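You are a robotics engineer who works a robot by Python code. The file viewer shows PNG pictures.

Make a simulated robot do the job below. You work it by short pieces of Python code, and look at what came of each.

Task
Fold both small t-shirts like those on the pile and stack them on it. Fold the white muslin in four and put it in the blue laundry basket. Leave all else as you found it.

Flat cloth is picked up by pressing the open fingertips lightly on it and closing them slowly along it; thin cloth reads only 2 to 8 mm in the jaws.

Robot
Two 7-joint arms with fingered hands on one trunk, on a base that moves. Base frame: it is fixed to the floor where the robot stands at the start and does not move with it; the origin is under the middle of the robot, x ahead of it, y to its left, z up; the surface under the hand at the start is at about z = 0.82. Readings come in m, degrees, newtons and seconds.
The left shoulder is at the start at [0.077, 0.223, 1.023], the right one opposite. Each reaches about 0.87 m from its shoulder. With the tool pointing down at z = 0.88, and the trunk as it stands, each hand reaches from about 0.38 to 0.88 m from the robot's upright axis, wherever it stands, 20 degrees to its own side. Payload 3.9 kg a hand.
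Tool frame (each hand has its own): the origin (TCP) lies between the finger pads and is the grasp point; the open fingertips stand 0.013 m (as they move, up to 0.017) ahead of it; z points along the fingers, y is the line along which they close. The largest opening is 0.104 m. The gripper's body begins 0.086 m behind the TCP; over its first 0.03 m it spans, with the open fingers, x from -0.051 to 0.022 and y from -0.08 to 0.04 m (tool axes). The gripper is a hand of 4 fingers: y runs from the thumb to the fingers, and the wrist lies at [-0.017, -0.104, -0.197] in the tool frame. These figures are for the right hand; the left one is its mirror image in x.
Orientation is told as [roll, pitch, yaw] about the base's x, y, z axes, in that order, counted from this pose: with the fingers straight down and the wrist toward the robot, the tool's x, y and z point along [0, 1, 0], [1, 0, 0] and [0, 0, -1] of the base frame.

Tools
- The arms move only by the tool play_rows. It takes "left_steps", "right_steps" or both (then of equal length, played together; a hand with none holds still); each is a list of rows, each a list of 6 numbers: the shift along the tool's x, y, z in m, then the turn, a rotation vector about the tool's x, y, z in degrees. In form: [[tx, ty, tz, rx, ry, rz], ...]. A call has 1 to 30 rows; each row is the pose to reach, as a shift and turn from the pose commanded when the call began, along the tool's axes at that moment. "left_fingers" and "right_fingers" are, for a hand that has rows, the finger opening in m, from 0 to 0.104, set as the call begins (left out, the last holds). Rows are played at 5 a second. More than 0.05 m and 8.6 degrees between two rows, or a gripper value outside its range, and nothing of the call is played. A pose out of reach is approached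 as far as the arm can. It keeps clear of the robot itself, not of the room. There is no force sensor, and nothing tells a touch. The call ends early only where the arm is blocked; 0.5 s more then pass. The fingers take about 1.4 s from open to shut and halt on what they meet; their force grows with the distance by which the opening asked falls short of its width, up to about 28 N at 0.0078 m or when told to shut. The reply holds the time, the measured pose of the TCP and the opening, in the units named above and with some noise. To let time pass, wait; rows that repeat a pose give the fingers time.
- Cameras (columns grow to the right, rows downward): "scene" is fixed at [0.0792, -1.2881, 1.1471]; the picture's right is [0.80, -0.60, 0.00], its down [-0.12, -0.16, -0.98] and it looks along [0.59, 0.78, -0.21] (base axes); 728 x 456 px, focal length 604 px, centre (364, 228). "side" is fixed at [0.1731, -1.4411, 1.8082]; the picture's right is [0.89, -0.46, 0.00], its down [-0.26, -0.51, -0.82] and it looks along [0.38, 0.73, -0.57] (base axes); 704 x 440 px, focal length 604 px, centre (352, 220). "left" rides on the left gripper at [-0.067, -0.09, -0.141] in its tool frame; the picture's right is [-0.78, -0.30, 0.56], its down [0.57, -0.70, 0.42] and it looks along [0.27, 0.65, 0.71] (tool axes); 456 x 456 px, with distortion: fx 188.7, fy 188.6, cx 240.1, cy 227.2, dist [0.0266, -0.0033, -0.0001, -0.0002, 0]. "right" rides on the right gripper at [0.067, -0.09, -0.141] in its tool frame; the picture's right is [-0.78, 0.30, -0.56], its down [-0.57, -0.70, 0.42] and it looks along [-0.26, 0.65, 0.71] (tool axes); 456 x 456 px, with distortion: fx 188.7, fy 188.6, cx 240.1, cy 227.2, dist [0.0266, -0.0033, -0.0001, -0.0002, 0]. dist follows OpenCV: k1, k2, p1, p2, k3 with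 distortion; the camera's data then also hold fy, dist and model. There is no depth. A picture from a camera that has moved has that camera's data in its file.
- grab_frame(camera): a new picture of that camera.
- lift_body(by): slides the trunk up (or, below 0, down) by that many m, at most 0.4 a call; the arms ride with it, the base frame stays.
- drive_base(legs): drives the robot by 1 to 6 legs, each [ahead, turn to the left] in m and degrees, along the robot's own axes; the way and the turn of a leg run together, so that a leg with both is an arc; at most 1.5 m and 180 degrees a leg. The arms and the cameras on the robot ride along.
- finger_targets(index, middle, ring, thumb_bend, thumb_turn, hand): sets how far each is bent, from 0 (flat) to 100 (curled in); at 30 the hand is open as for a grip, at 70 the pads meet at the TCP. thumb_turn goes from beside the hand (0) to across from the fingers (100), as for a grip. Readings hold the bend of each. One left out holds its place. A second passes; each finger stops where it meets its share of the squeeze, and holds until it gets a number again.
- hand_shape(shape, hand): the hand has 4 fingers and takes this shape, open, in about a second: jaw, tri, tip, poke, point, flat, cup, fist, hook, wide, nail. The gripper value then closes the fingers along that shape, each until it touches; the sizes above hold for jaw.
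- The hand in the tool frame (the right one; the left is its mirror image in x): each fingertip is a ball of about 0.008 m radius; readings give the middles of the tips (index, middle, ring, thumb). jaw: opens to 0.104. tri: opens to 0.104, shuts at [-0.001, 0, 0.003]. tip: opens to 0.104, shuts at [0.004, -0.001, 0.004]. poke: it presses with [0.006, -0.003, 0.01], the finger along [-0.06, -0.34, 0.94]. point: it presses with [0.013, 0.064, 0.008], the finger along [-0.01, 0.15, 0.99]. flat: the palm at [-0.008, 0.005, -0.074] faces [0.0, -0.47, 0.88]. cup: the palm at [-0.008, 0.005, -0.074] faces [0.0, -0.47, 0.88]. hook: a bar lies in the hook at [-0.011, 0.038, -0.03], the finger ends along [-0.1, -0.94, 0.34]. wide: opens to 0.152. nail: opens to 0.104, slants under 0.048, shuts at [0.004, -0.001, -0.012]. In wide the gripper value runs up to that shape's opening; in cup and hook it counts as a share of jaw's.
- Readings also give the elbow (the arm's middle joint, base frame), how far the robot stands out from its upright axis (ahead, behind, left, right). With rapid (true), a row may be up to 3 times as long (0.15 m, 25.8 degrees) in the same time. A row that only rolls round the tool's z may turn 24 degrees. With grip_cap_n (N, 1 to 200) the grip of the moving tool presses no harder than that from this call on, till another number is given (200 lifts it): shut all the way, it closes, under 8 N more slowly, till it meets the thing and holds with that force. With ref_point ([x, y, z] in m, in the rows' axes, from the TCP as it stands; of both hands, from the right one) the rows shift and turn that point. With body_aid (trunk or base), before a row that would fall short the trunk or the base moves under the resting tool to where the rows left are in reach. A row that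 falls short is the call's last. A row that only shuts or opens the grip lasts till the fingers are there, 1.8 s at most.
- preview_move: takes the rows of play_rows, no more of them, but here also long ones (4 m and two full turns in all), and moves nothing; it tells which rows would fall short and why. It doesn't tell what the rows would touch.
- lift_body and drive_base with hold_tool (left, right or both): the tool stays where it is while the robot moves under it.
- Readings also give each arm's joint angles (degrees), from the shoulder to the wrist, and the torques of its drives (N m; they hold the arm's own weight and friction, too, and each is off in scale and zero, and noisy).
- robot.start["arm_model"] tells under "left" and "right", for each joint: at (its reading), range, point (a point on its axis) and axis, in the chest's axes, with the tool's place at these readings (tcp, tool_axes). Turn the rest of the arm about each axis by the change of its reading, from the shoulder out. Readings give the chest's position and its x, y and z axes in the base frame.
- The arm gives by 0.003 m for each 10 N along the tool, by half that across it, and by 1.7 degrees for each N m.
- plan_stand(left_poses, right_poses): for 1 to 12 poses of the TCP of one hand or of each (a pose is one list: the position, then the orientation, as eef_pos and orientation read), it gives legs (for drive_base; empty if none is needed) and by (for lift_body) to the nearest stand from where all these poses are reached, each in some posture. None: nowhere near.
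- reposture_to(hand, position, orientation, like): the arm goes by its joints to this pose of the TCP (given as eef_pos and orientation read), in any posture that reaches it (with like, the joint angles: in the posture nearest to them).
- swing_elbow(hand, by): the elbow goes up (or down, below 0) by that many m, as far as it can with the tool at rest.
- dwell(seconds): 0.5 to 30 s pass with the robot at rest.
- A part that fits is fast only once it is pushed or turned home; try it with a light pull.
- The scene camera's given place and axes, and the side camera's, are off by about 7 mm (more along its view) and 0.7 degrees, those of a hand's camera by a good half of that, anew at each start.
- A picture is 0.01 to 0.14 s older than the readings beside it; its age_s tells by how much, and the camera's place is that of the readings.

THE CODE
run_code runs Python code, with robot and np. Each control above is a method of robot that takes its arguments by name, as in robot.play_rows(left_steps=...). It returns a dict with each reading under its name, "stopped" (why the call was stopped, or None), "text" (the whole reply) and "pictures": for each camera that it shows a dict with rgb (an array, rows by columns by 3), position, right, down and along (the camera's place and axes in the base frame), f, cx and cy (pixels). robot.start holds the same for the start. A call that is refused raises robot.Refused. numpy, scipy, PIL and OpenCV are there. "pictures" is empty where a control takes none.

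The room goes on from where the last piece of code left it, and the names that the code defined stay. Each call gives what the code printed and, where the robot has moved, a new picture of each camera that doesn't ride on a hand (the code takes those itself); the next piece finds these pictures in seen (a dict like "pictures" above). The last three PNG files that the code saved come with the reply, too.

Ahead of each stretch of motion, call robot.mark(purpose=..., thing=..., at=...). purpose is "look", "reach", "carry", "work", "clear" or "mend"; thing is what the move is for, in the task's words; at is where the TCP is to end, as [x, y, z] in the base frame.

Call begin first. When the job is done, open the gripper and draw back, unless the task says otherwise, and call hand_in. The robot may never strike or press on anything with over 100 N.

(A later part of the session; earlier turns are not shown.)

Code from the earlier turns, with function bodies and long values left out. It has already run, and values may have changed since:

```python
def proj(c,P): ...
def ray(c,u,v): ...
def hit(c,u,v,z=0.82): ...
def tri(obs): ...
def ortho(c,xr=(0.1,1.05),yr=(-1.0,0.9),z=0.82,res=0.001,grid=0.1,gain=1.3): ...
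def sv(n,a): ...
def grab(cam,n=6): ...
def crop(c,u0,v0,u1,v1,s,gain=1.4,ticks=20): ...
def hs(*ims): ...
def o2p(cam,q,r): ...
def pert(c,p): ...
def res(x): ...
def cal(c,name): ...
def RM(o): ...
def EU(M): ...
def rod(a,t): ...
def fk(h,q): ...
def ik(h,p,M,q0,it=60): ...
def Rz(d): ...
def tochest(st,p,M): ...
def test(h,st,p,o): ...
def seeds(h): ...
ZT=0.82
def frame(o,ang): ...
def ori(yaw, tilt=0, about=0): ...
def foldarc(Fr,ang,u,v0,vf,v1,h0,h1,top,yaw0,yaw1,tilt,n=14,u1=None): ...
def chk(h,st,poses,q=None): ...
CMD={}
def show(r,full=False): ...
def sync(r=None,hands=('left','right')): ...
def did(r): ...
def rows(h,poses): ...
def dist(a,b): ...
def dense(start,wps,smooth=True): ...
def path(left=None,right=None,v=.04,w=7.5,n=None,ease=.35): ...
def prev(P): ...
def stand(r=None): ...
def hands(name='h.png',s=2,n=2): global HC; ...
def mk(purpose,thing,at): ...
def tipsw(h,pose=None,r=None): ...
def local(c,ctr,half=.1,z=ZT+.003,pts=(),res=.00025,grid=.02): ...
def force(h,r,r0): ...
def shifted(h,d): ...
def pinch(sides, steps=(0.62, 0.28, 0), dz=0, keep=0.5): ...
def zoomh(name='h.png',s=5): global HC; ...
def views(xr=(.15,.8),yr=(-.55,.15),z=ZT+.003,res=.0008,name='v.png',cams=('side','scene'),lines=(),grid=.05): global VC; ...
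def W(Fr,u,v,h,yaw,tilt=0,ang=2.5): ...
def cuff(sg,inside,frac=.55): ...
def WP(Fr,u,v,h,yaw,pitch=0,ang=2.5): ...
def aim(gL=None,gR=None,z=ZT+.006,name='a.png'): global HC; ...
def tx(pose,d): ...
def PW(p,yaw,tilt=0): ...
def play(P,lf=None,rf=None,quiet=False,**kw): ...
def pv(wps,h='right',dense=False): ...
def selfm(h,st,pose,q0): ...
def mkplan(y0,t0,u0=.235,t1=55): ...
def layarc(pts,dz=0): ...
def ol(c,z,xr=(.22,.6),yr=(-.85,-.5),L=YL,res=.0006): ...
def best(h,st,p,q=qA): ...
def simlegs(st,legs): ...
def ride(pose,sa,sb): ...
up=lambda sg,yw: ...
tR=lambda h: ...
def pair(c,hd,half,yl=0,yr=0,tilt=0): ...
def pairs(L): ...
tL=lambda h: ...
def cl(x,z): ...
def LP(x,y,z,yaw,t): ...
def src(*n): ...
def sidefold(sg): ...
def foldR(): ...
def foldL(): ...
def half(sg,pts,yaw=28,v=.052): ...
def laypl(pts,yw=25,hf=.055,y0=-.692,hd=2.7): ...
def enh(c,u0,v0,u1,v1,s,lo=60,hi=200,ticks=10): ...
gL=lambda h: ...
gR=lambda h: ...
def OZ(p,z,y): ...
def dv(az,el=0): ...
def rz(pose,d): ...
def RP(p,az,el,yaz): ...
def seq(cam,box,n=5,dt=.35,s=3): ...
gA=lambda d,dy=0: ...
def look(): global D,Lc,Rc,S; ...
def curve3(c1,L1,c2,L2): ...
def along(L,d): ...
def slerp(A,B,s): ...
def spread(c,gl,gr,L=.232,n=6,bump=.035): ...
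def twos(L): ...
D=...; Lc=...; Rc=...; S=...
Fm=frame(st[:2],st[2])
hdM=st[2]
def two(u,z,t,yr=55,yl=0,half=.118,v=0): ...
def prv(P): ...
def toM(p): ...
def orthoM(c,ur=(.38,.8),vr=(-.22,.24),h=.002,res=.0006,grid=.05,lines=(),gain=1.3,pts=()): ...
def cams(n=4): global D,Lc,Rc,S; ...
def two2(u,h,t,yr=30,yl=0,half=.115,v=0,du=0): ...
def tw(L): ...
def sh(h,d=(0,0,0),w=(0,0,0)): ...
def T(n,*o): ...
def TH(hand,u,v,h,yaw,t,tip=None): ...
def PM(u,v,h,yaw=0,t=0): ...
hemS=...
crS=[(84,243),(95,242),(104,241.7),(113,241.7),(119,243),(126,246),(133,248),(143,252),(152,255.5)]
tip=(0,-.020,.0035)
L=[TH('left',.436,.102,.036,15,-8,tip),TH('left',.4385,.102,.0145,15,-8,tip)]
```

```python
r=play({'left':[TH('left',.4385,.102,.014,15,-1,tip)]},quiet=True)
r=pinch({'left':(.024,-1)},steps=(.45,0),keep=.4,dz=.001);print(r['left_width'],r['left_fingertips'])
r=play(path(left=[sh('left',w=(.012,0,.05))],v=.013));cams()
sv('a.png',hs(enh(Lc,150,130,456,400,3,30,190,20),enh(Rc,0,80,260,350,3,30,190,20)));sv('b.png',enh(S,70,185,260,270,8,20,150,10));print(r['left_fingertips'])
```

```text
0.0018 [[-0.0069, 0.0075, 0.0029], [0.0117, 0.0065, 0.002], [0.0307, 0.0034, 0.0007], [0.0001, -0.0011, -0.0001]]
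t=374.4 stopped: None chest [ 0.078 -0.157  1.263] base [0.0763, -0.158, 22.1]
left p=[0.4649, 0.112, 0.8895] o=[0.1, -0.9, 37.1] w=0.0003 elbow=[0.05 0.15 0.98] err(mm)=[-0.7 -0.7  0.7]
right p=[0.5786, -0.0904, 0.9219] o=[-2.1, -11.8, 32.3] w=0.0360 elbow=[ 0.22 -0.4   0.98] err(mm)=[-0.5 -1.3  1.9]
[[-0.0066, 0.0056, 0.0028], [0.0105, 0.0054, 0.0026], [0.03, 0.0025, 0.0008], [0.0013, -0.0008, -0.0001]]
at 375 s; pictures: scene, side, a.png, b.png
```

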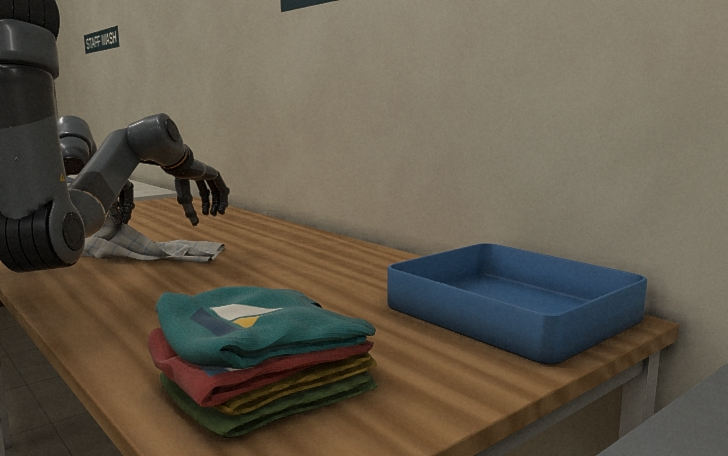

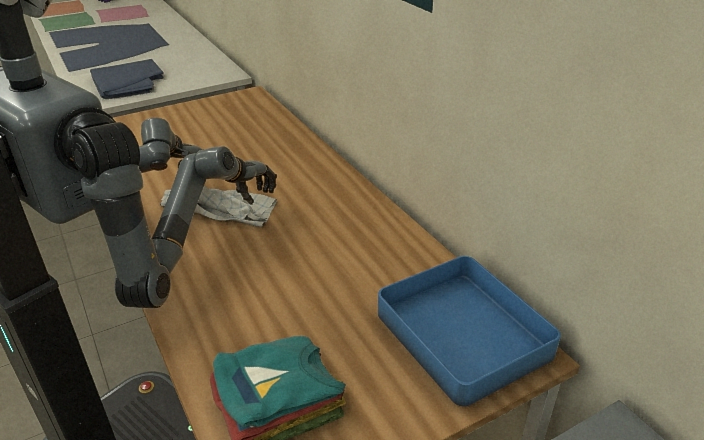

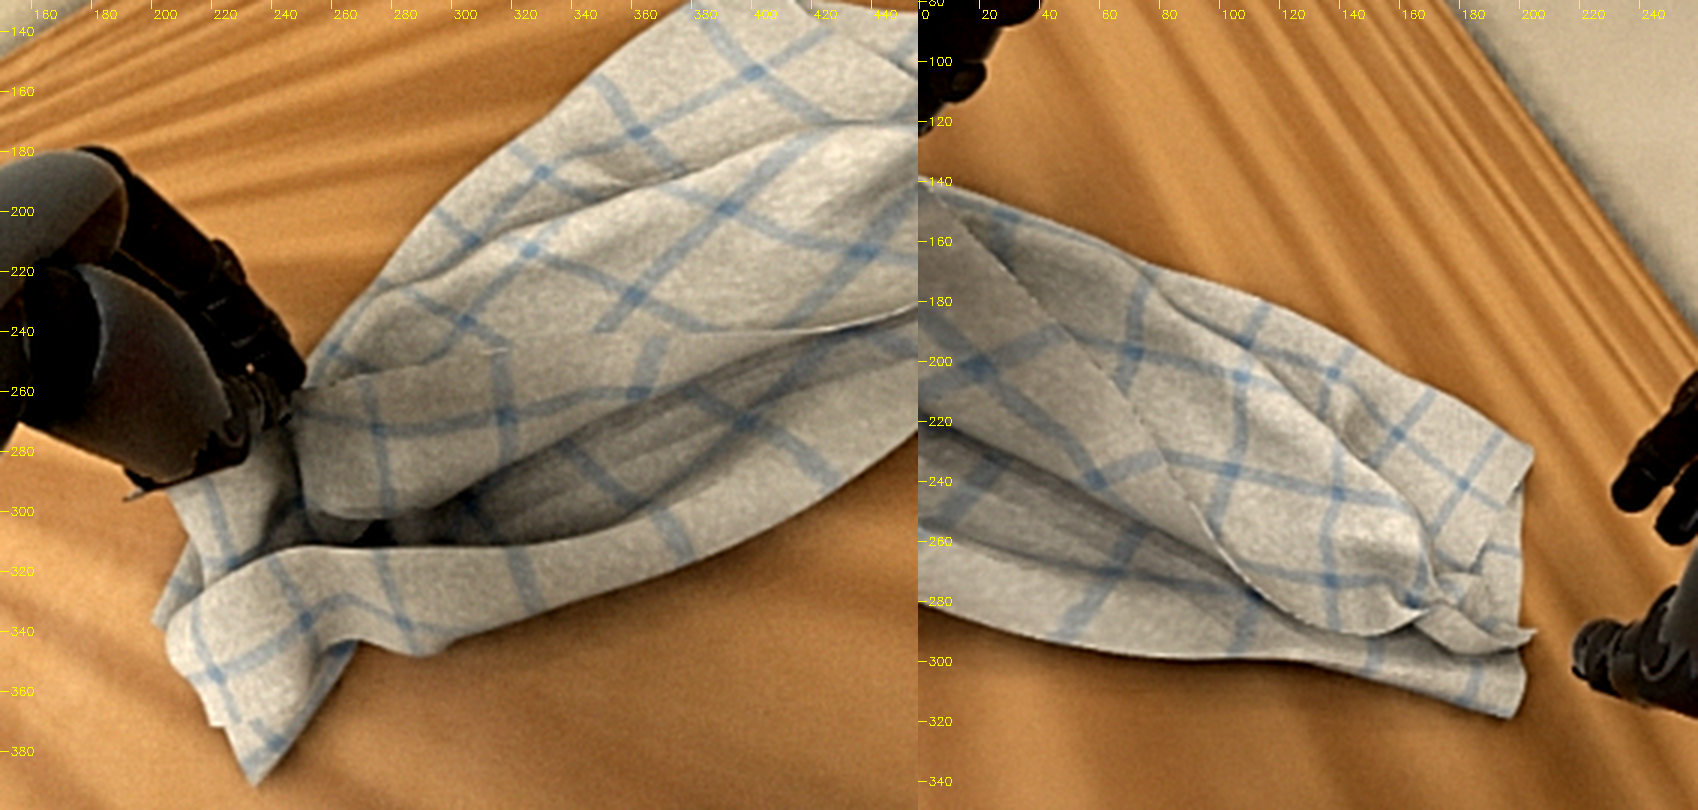

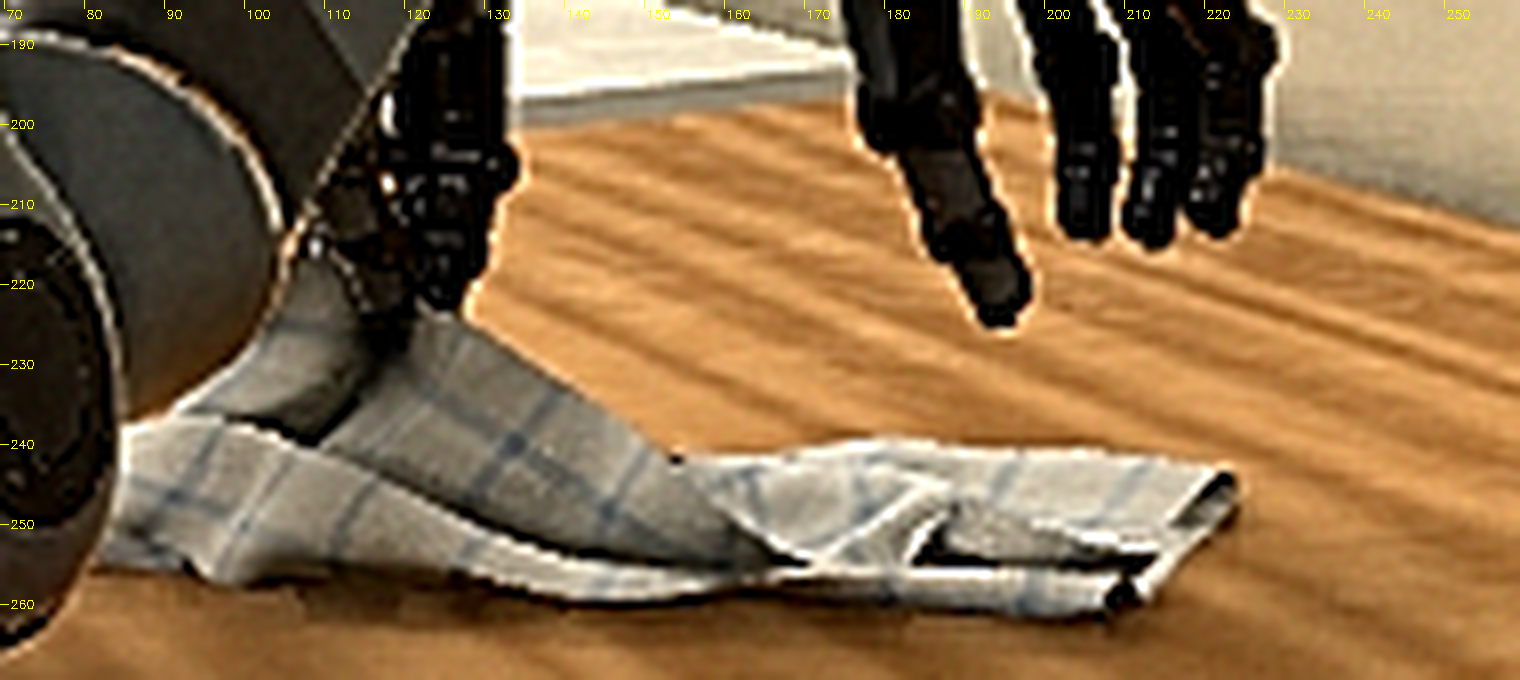

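```python
L=[PM(.50,.10,.13,12,-4),PM(.535,.07,.205,10,-8)]
R=[PM(.47,-.12,.09,12,-22),PM(.45,-.115,.075,15,-35)]
P=path(left=L,right=R,v=.022,w=6)
if prv(P):
    mk('mend','other top corner of white muslin',Fm(.5,-.11,.04))
    r=play(P);cams()
    sv('a.png',hs(enh(Lc,150,130,456,456,2.6,30,190,20),enh(Rc,0,50,320,370,3,30,190,20)));sv('b.png',hs(enh(S,70,145,260,270,6,20,150,10),enh(D,160,120,300,240,5,20,170,10)));print(r['left_fingertips'])
```

```text
8 ['every row is in reach']
t=376.7 stopped: None chest [ 0.078 -0.157  1.264] base [0.0763, -0.158, 22.1]
left p=[0.5471, 0.1078, 1.0259] o=[-1.5, -7.9, 31.9] w=0.0003 elbow=[0.16 0.16 1.  ] err(mm)=[-0.5 -0.7  0.9]
right p=[0.5376, -0.0965, 0.8967] o=[-10.3, -33.5, 40.0] w=0.0360 elbow=[ 0.11 -0.42  1.01] err(mm)=[-0.7 -1.6  1.7]
[[-0.0066, 0.0056, 0.0028], [0.0105, 0.0054, 0.0026], [0.03, 0.0025, 0.0008], [0.0013, -0.0008, -0.0001]]
at 377 s; pictures: scene, side, a.png, b.png
```

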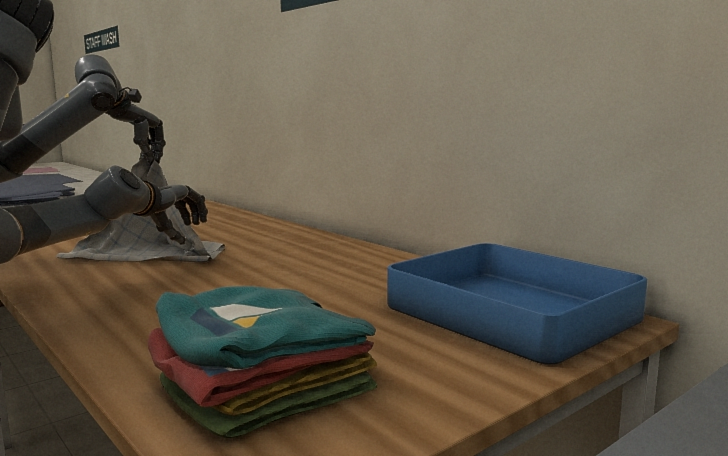

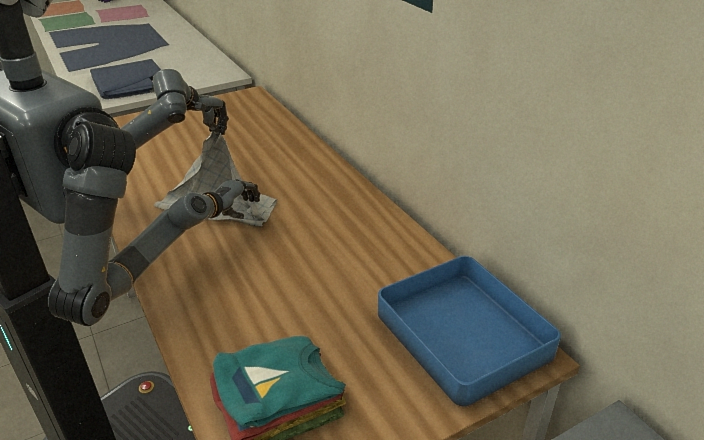

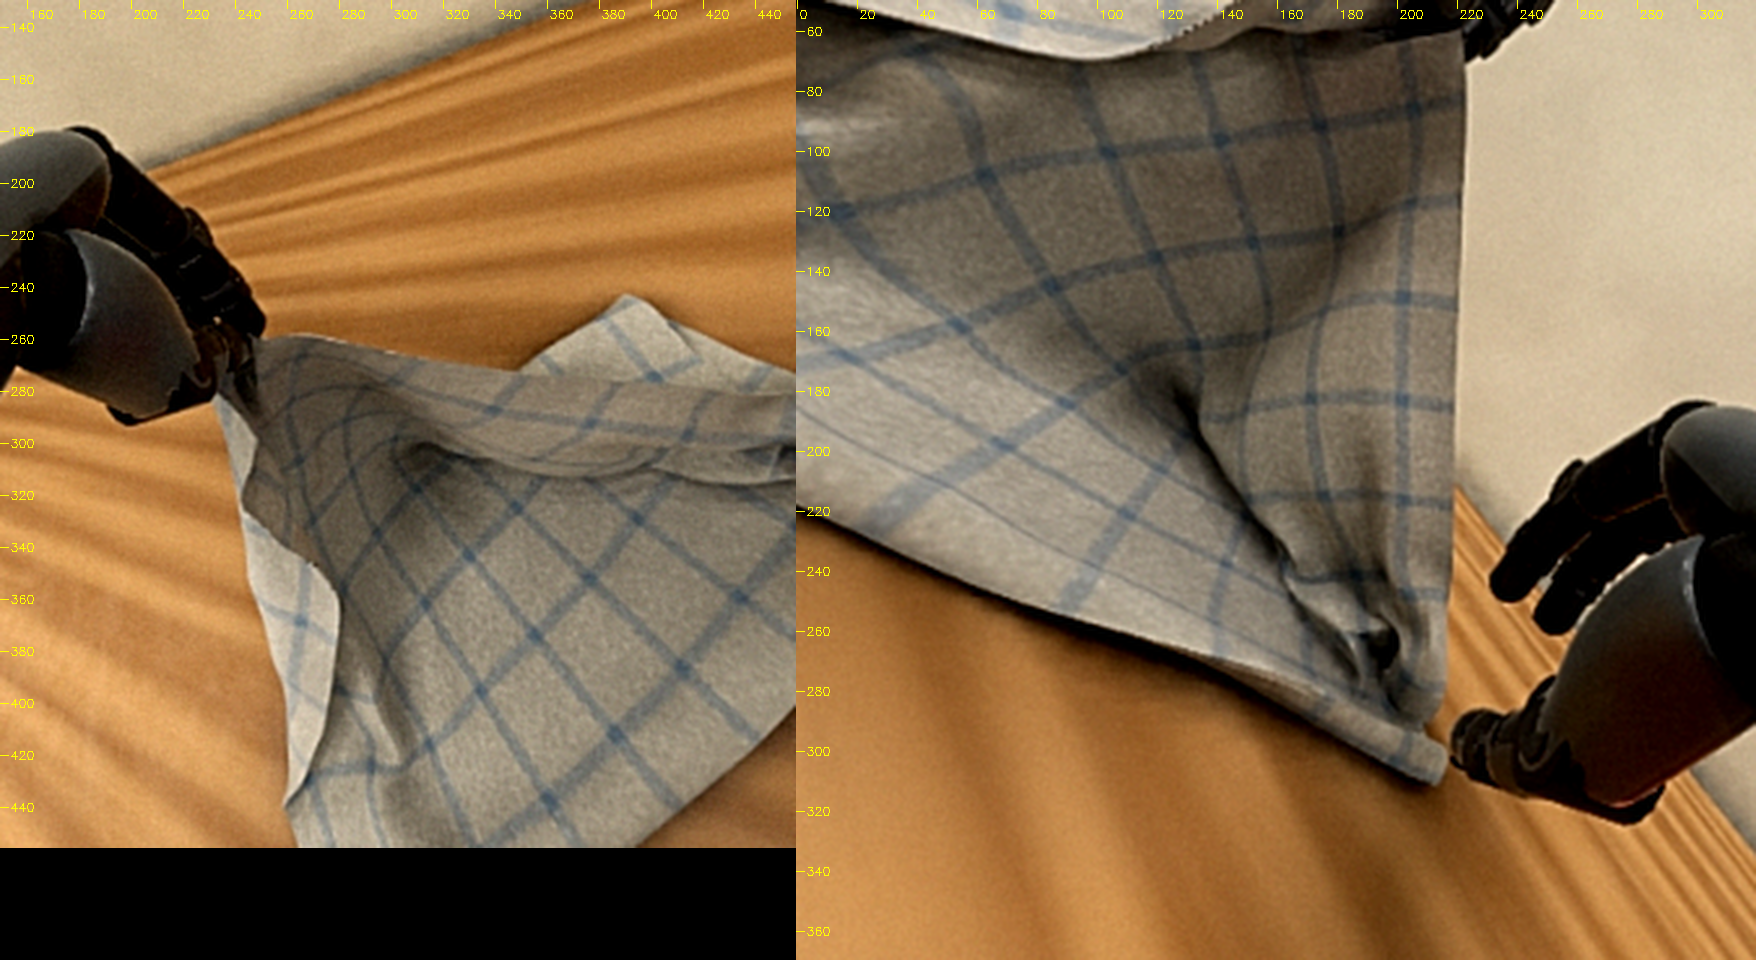

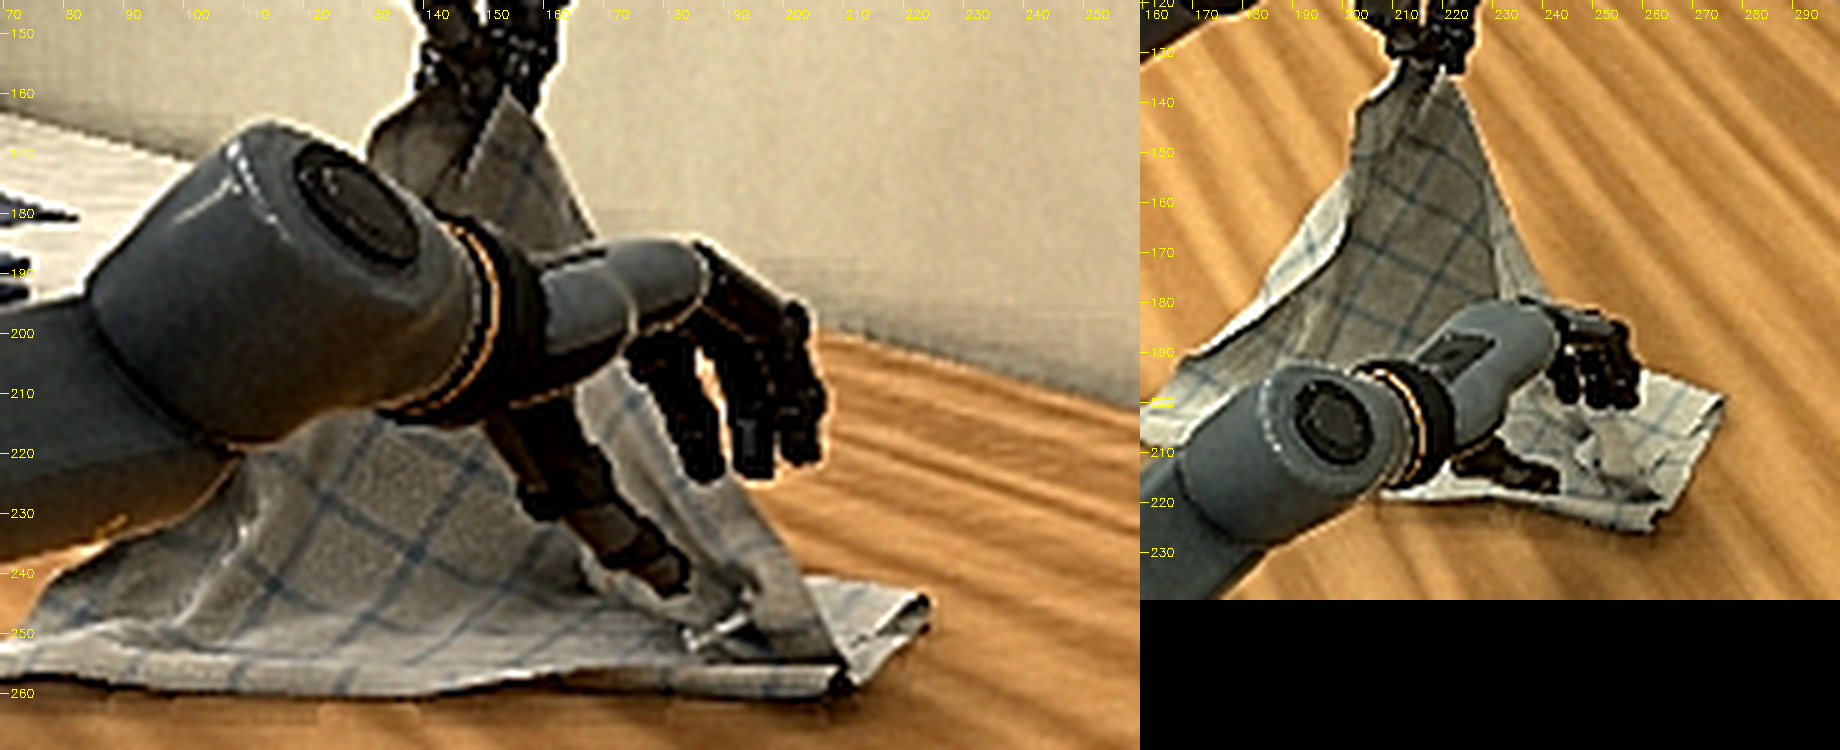

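```python
cams(8)
hemS=[(160,168),(168,184),(180,205),(190,222),(198,236),(205,248),(210,255)]
for q,(p,e) in zip(*(lambda L:(L,curve3(Rc,L,S,hemS)))([(221,117),(220,150),(218.5,185),(217,218),(215.5,248),(215,280),(210,291)])): print('hem',q,toM(p),e)
for q,(p,e) in zip(*(lambda L:(L,curve3(Lc,L,Rc,[(222,80),(220,150),(217,218),(215,280)])))([(308,265),(344,271),(385,276),(419,278.5),(450,280.5)])): print('hemL',q,toM(p),e)
T('l4',(Rc,201.5,149),(Lc,340,288));T('l5',(Rc,201,183),(Lc,378,294));T('l6',(Rc,201,215),(Lc,414,297));T('l7',(Rc,202,246),(Lc,450,302))
sv('a.png',hs(enh(Rc,140,190,240,320,7,20,150,10),enh(S,170,215,230,268,14,20,130,5)))
```

```text
hem (221, 117) [0.53  0.019 0.159] 0.0
hem (220, 150) [ 0.523 -0.009  0.132] 0.0002
hem (218.5, 185) [ 0.517 -0.039  0.103] 0.0002
hem (217, 218) [ 0.512 -0.067  0.075] 0.0002
hem (215.5, 248) [ 0.507 -0.093  0.048] 0.0002
hem (215, 280) [ 0.501 -0.123  0.021] 0.0
hem (210, 291) [ 0.501 -0.129  0.009] 0.0029
hemL (308, 265) [0.535 0.02  0.158] 0.0001
hemL (344, 271) [ 0.529 -0.007  0.133] 0.0001
hemL (385, 276) [ 0.525 -0.039  0.101] 0.0002
hemL (419, 278.5) [ 0.524 -0.067  0.072] 0.0002
hemL (450, 280.5) [ 0.522 -0.094  0.045] 0.0
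l4 [0.521 0.005 0.117] [0.9 0.9]
l5 [ 0.514 -0.024  0.09 ] [0.9 0.9]
l6 [ 0.51  -0.052  0.063] [1.4 1.4]
l7 [ 0.504 -0.081  0.039] [0.9 0.9]
at 377 s; pictures: a.png
```

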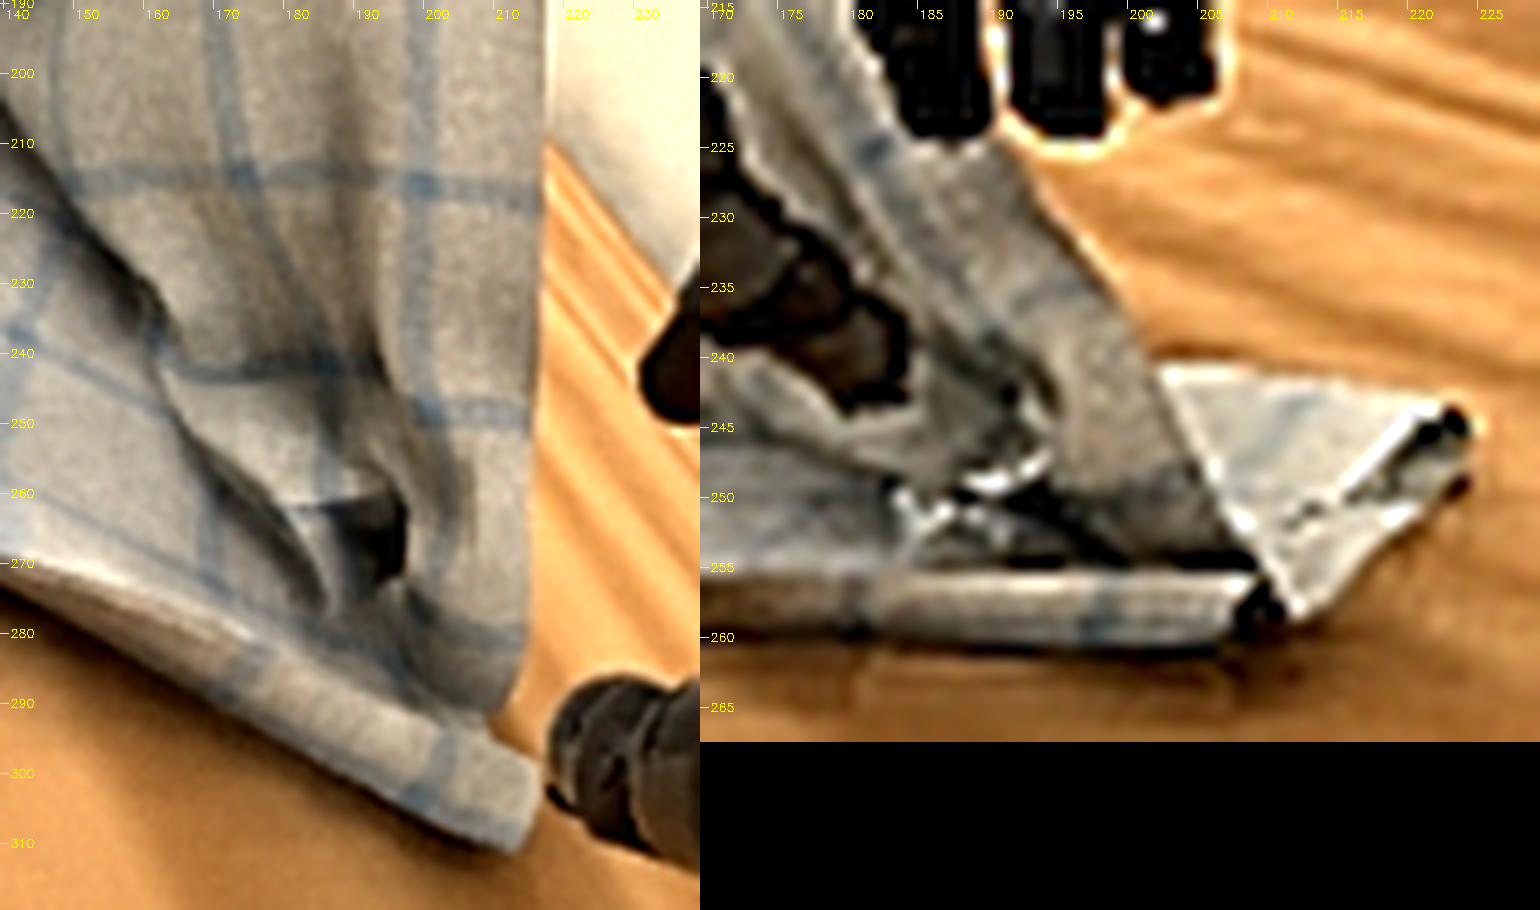

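```python
Mg=ori(hdM+6,30,hdM+6);pc=Fm(.510,-.095,.030)
gR=(pc-.004*Mg[:,2],Mg);pre=(gR[0]-.04*Mg[:,2],Mg)
P=path(right=[pre,gR],v=.014,w=7)
if prv(P):
    mk('mend','other top corner of white muslin',gR[0])
    r=play(P,rf=.032);cams()
    sv('a.png',hs(enh(Rc,160,190,310,340,6,20,160,10),enh(Lc,330,200,456,350,6,20,190,10)));sv('b.png',enh(S,150,195,250,270,10,20,150,10));print([toM(p) for p in tipsw('right')])
```

```text
11 ['every row is in reach']
t=380.0 stopped: None chest [ 0.078 -0.157  1.264] base [0.0763, -0.158, 22.1]
left p=[0.547, 0.1079, 1.0257] o=[-1.5, -7.9, 31.9] w=0.0003 elbow=[0.16 0.16 1.  ] err(mm)=[-0.6 -0.6  0.7]
right p=[0.5871, -0.0566, 0.8549] o=[30.0, -0.1, 27.9] w=0.0333 elbow=[ 0.29 -0.45  1.  ] err(mm)=[-0.2 -1.   1.4]
[array([ 0.531, -0.085,  0.036]), array([ 0.535, -0.103,  0.026]), array([ 0.537, -0.124,  0.019]), array([ 0.484, -0.098,  0.032])]
at 380 s; pictures: scene, side, a.png, b.png
```

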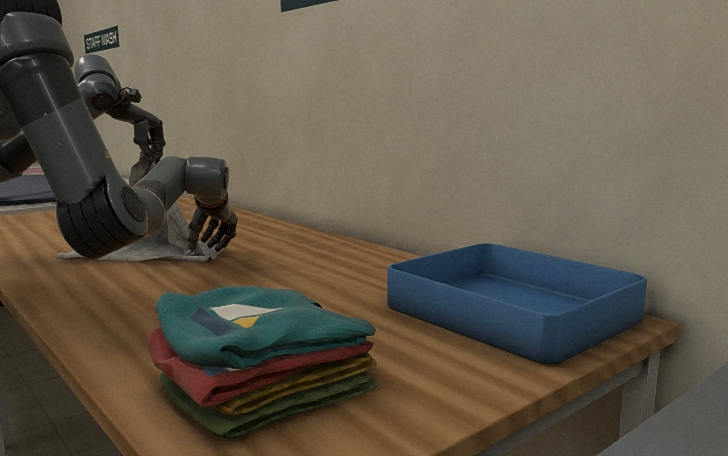

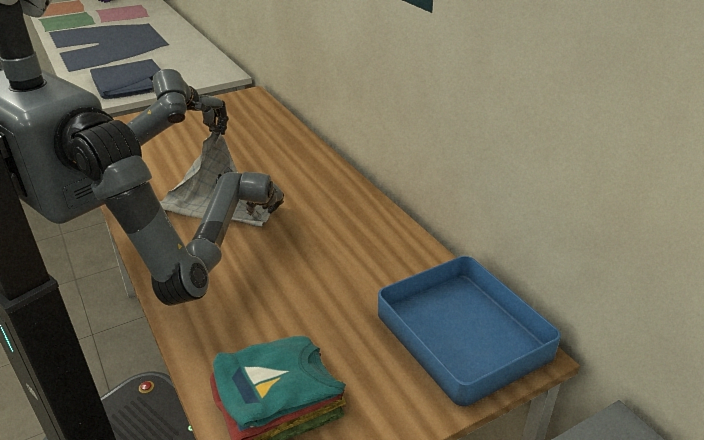

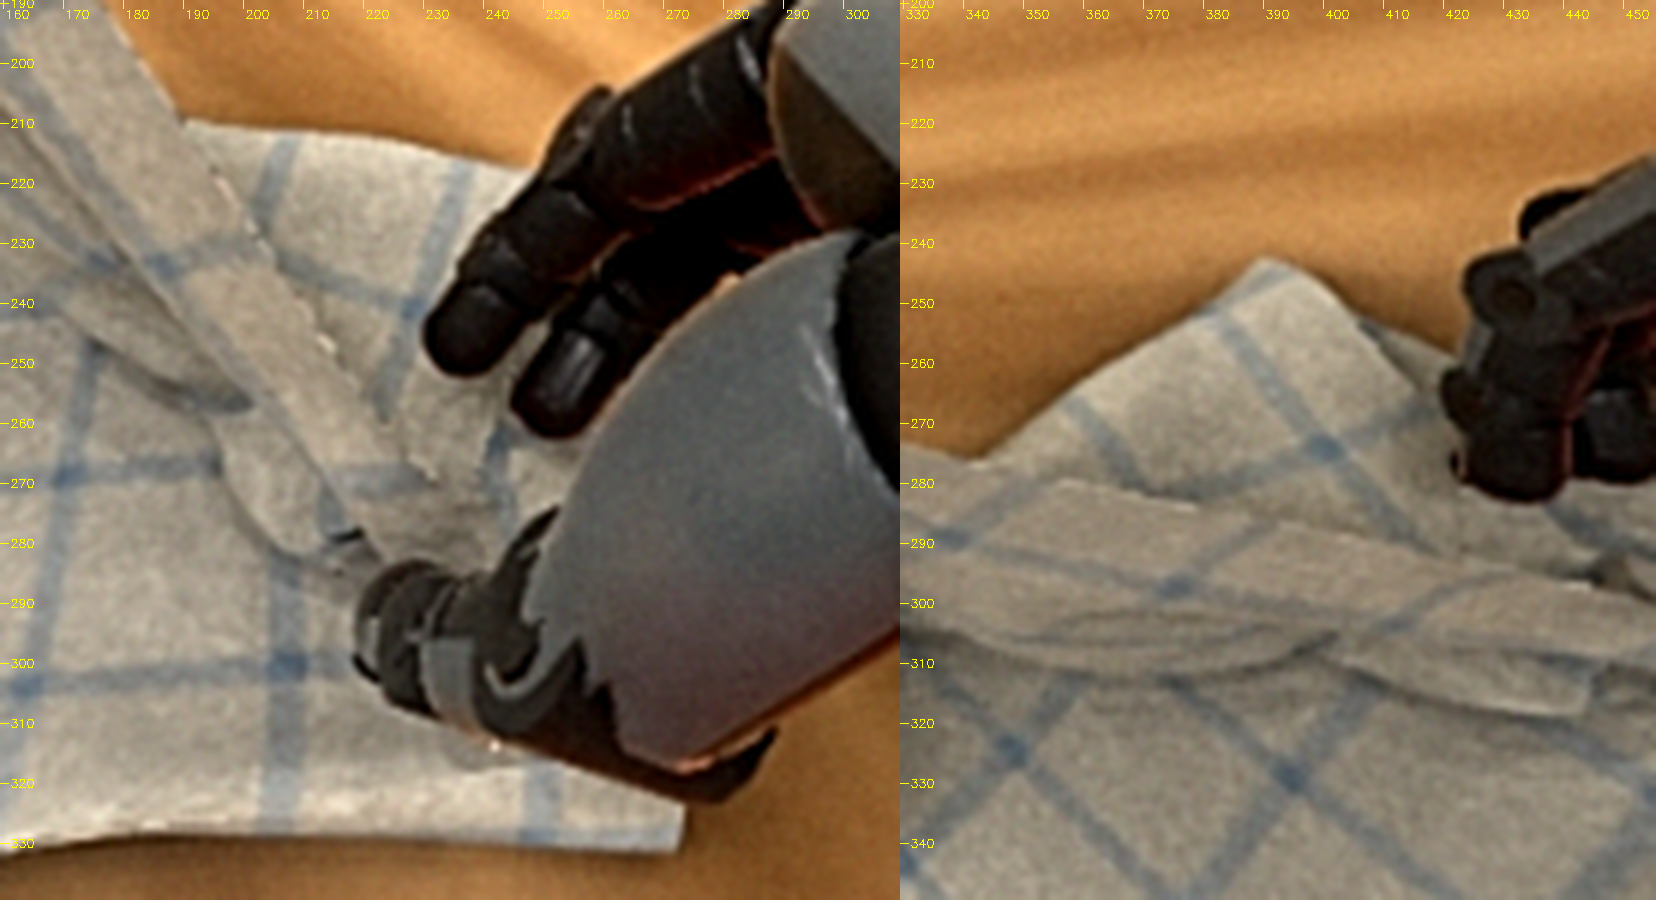

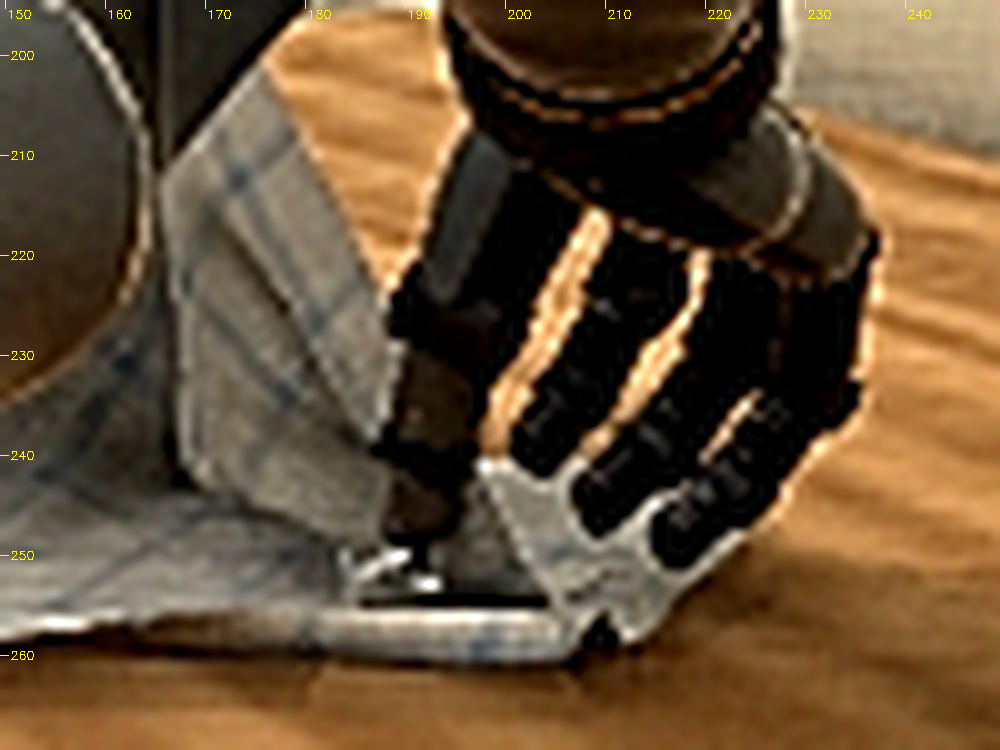

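```python
for n,o in {'e7':[(Rc,202,230),(Lc,391,286.5)],'e8':[(Rc,230,268),(Lc,428,294)],'x7':[(Rc,186,234),(Lc,375,297)],'x8':[(Rc,214,270),(Lc,410,306)]}.items():
    p=T(n,*o);print('   tool',((p-CMD['right'][0])@CMD['right'][1]).round(3))
hemS=[(175,201),(183,216),(188,226),(197,241),(205,254)]
for p,e in curve3(Rc,[(189,209),(202,230),(214,247),(230,268),(241,284)],S,hemS): print(toM(p),e,((p-CMD['right'][0])@CMD['right'][1]).round(3))
```

```text
e7 [ 0.534 -0.043  0.032] [2.6 2.6]
   tool [0.043 0.029 0.027]
e8 [ 0.53  -0.081 -0.017] [1.2 1.2]
   tool [-0.013  0.022  0.051]
x7 [ 0.533 -0.022  0.014] [2.6 2.6]
   tool [0.053 0.03  0.053]
x8 [ 0.528 -0.058 -0.038] [0.2 0.2]
   tool [-0.004  0.021  0.08 ]
[ 0.497 -0.057  0.098] 0.0 [ 0.068 -0.009 -0.035]
[ 0.491 -0.07   0.09 ] 0.0 [ 0.053 -0.016 -0.035]
[ 0.491 -0.08   0.076] 0.0 [ 0.038 -0.017 -0.027]
[ 0.489 -0.094  0.059] 0.0 [ 0.017 -0.02  -0.02 ]
[ 0.484 -0.106  0.051] 0.0 [ 0.003 -0.027 -0.019]
at 380 s; pictures: none, as the robot has not moved
```

```python
for n,p in {'l5':(.514,-.024,.09),'l6':(.51,-.052,.063),'l7':(.504,-.081,.039)}.items(): print(n,proj(Rc,Fm(*p)).round(),proj(Lc,Fm(*p)).round(),proj(S,Fm(*p)).round())
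for n,o in {'x6':[(Rc,186,234),(Lc,410,306),(S,180.5,226.5)],'x7':[(Rc,214,270),(Lc,445,310)],'e6':[(Rc,202,230),(Lc,428,294)]}.items():
    p=T(n,*o);print('   tool',((p-CMD['right'][0])@CMD['right'][1]).round(3))
cams(4);sv('a.png',hs(enh(Rc,100,130,310,340,4,20,160,10),enh(Lc,300,240,456,350,6,20,190,10)))
```

```text
l5 [166. 190.] [377. 294.] [176. 214.]
l6 [197. 227.] [412. 298.] [185. 227.]
l7 [223. 260.] [449. 302.] [193. 240.]
x6 [ 0.502 -0.047  0.064] [2.6 1.7 1.5]
   tool [ 0.059 -0.003 -0.001]
x7 [ 0.5   -0.076  0.024] [1.5 1.5]
   tool [ 0.015 -0.008  0.019]
e6 [ 0.506 -0.063  0.072] [2.2 2.2]
   tool [ 0.049 -0.001 -0.016]
at 380 s; pictures: a.png
```

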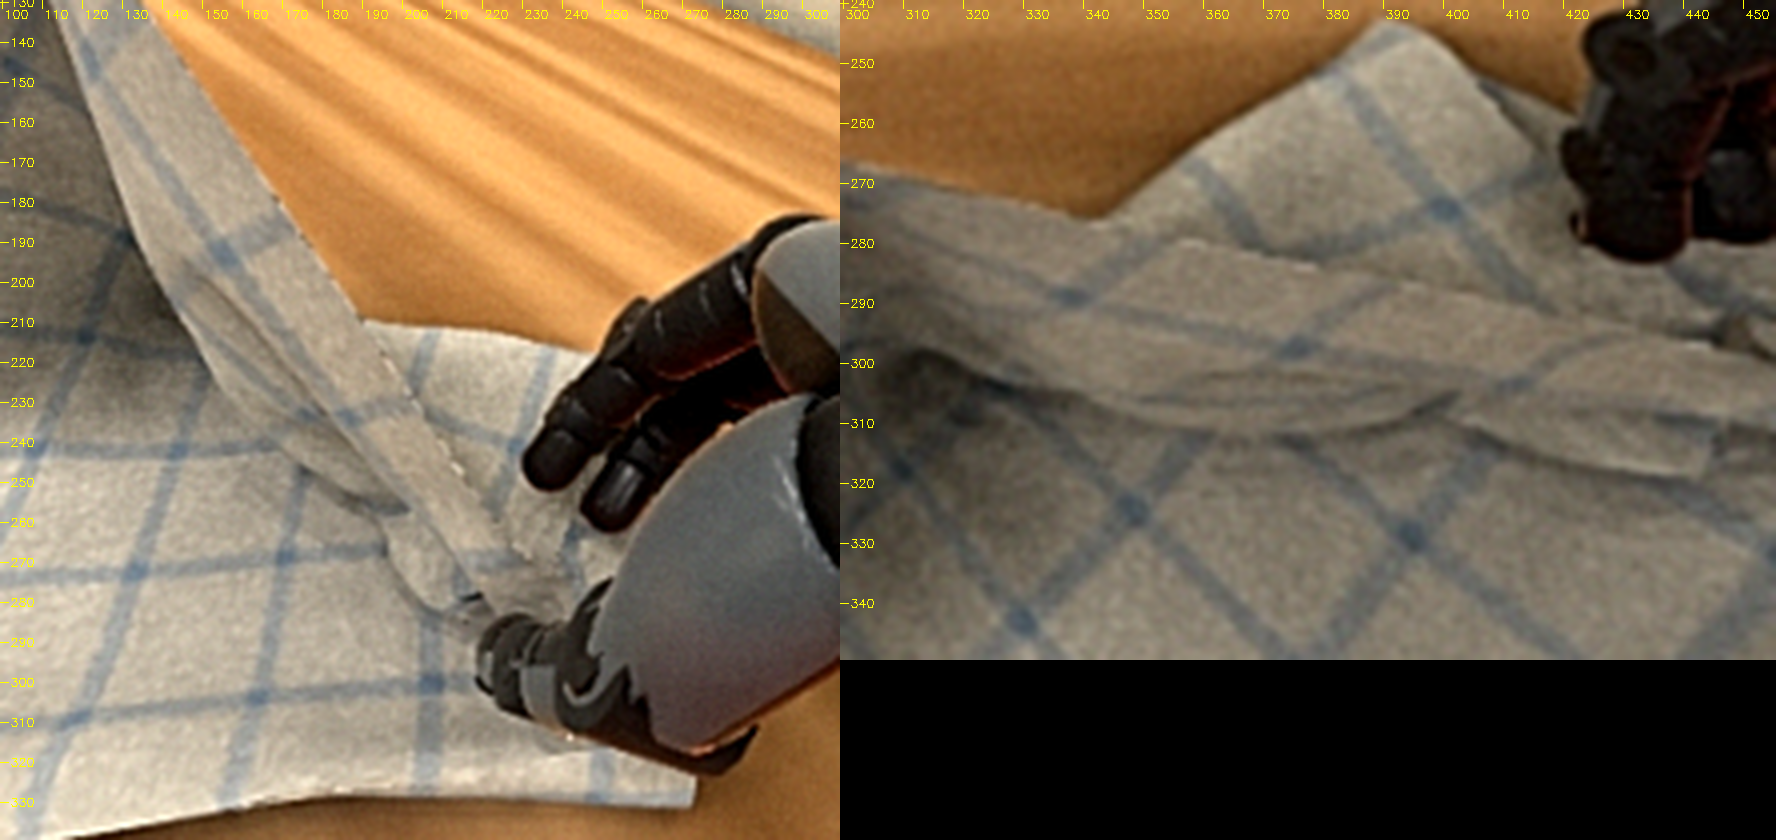

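```python
g=sh('right',(0,-.005,.0065))
r=play({'right':[g]},rf=.018,quiet=True)
r=play({'right':[g]},rf=0,quiet=True);print(r['right_width'],r['right_fingertips'])
r=play(path(right=[sh('right',w=(0,-.004,.04))],v=.014));cams()
sv('a.png',hs(enh(Rc,100,130,310,340,4,20,160,10),enh(Lc,180,200,456,400,3.5,20,190,20)));sv('b.png',enh(S,100,145,250,270,7,20,150,10));print(r['right_fingertips'],r['left_fingertips'],np.linalg.norm(CMD['left'][0]-CMD['right'][0]))
```

```text
0.0111 [[0.0081, 0.0098, 0.0015], [-0.0113, 0.0102, 0.0025], [-0.0299, 0.0087, -0.0004], [-0.0009, -0.0019, -0.0019]]
t=382.7 stopped: None chest [ 0.078 -0.157  1.264] base [0.0763, -0.158, 22.1]
left p=[0.5471, 0.1078, 1.0257] o=[-1.5, -7.9, 31.9] w=0.0003 elbow=[0.16 0.16 1.  ] err(mm)=[-0.5 -0.7  0.7]
right p=[0.5827, -0.0609, 0.8895] o=[30.0, -0.1, 27.8] w=0.0036 elbow=[ 0.3  -0.45  1.01] err(mm)=[-0.2 -2.1  1.7]
[[0.0079, 0.0096, 0.0028], [-0.0116, 0.0078, 0.0032], [-0.0302, 0.0045, 0.0001], [-0.0021, -0.0008, -0.0014]] [[-0.0066, 0.0056, 0.0028], [0.0105, 0.0054, 0.0026], [0.03, 0.0025, 0.0008], [0.0013, -0.0008, -0.0001]] 0.2191767511678188
at 383 s; pictures: scene, side, a.png, b.png
```

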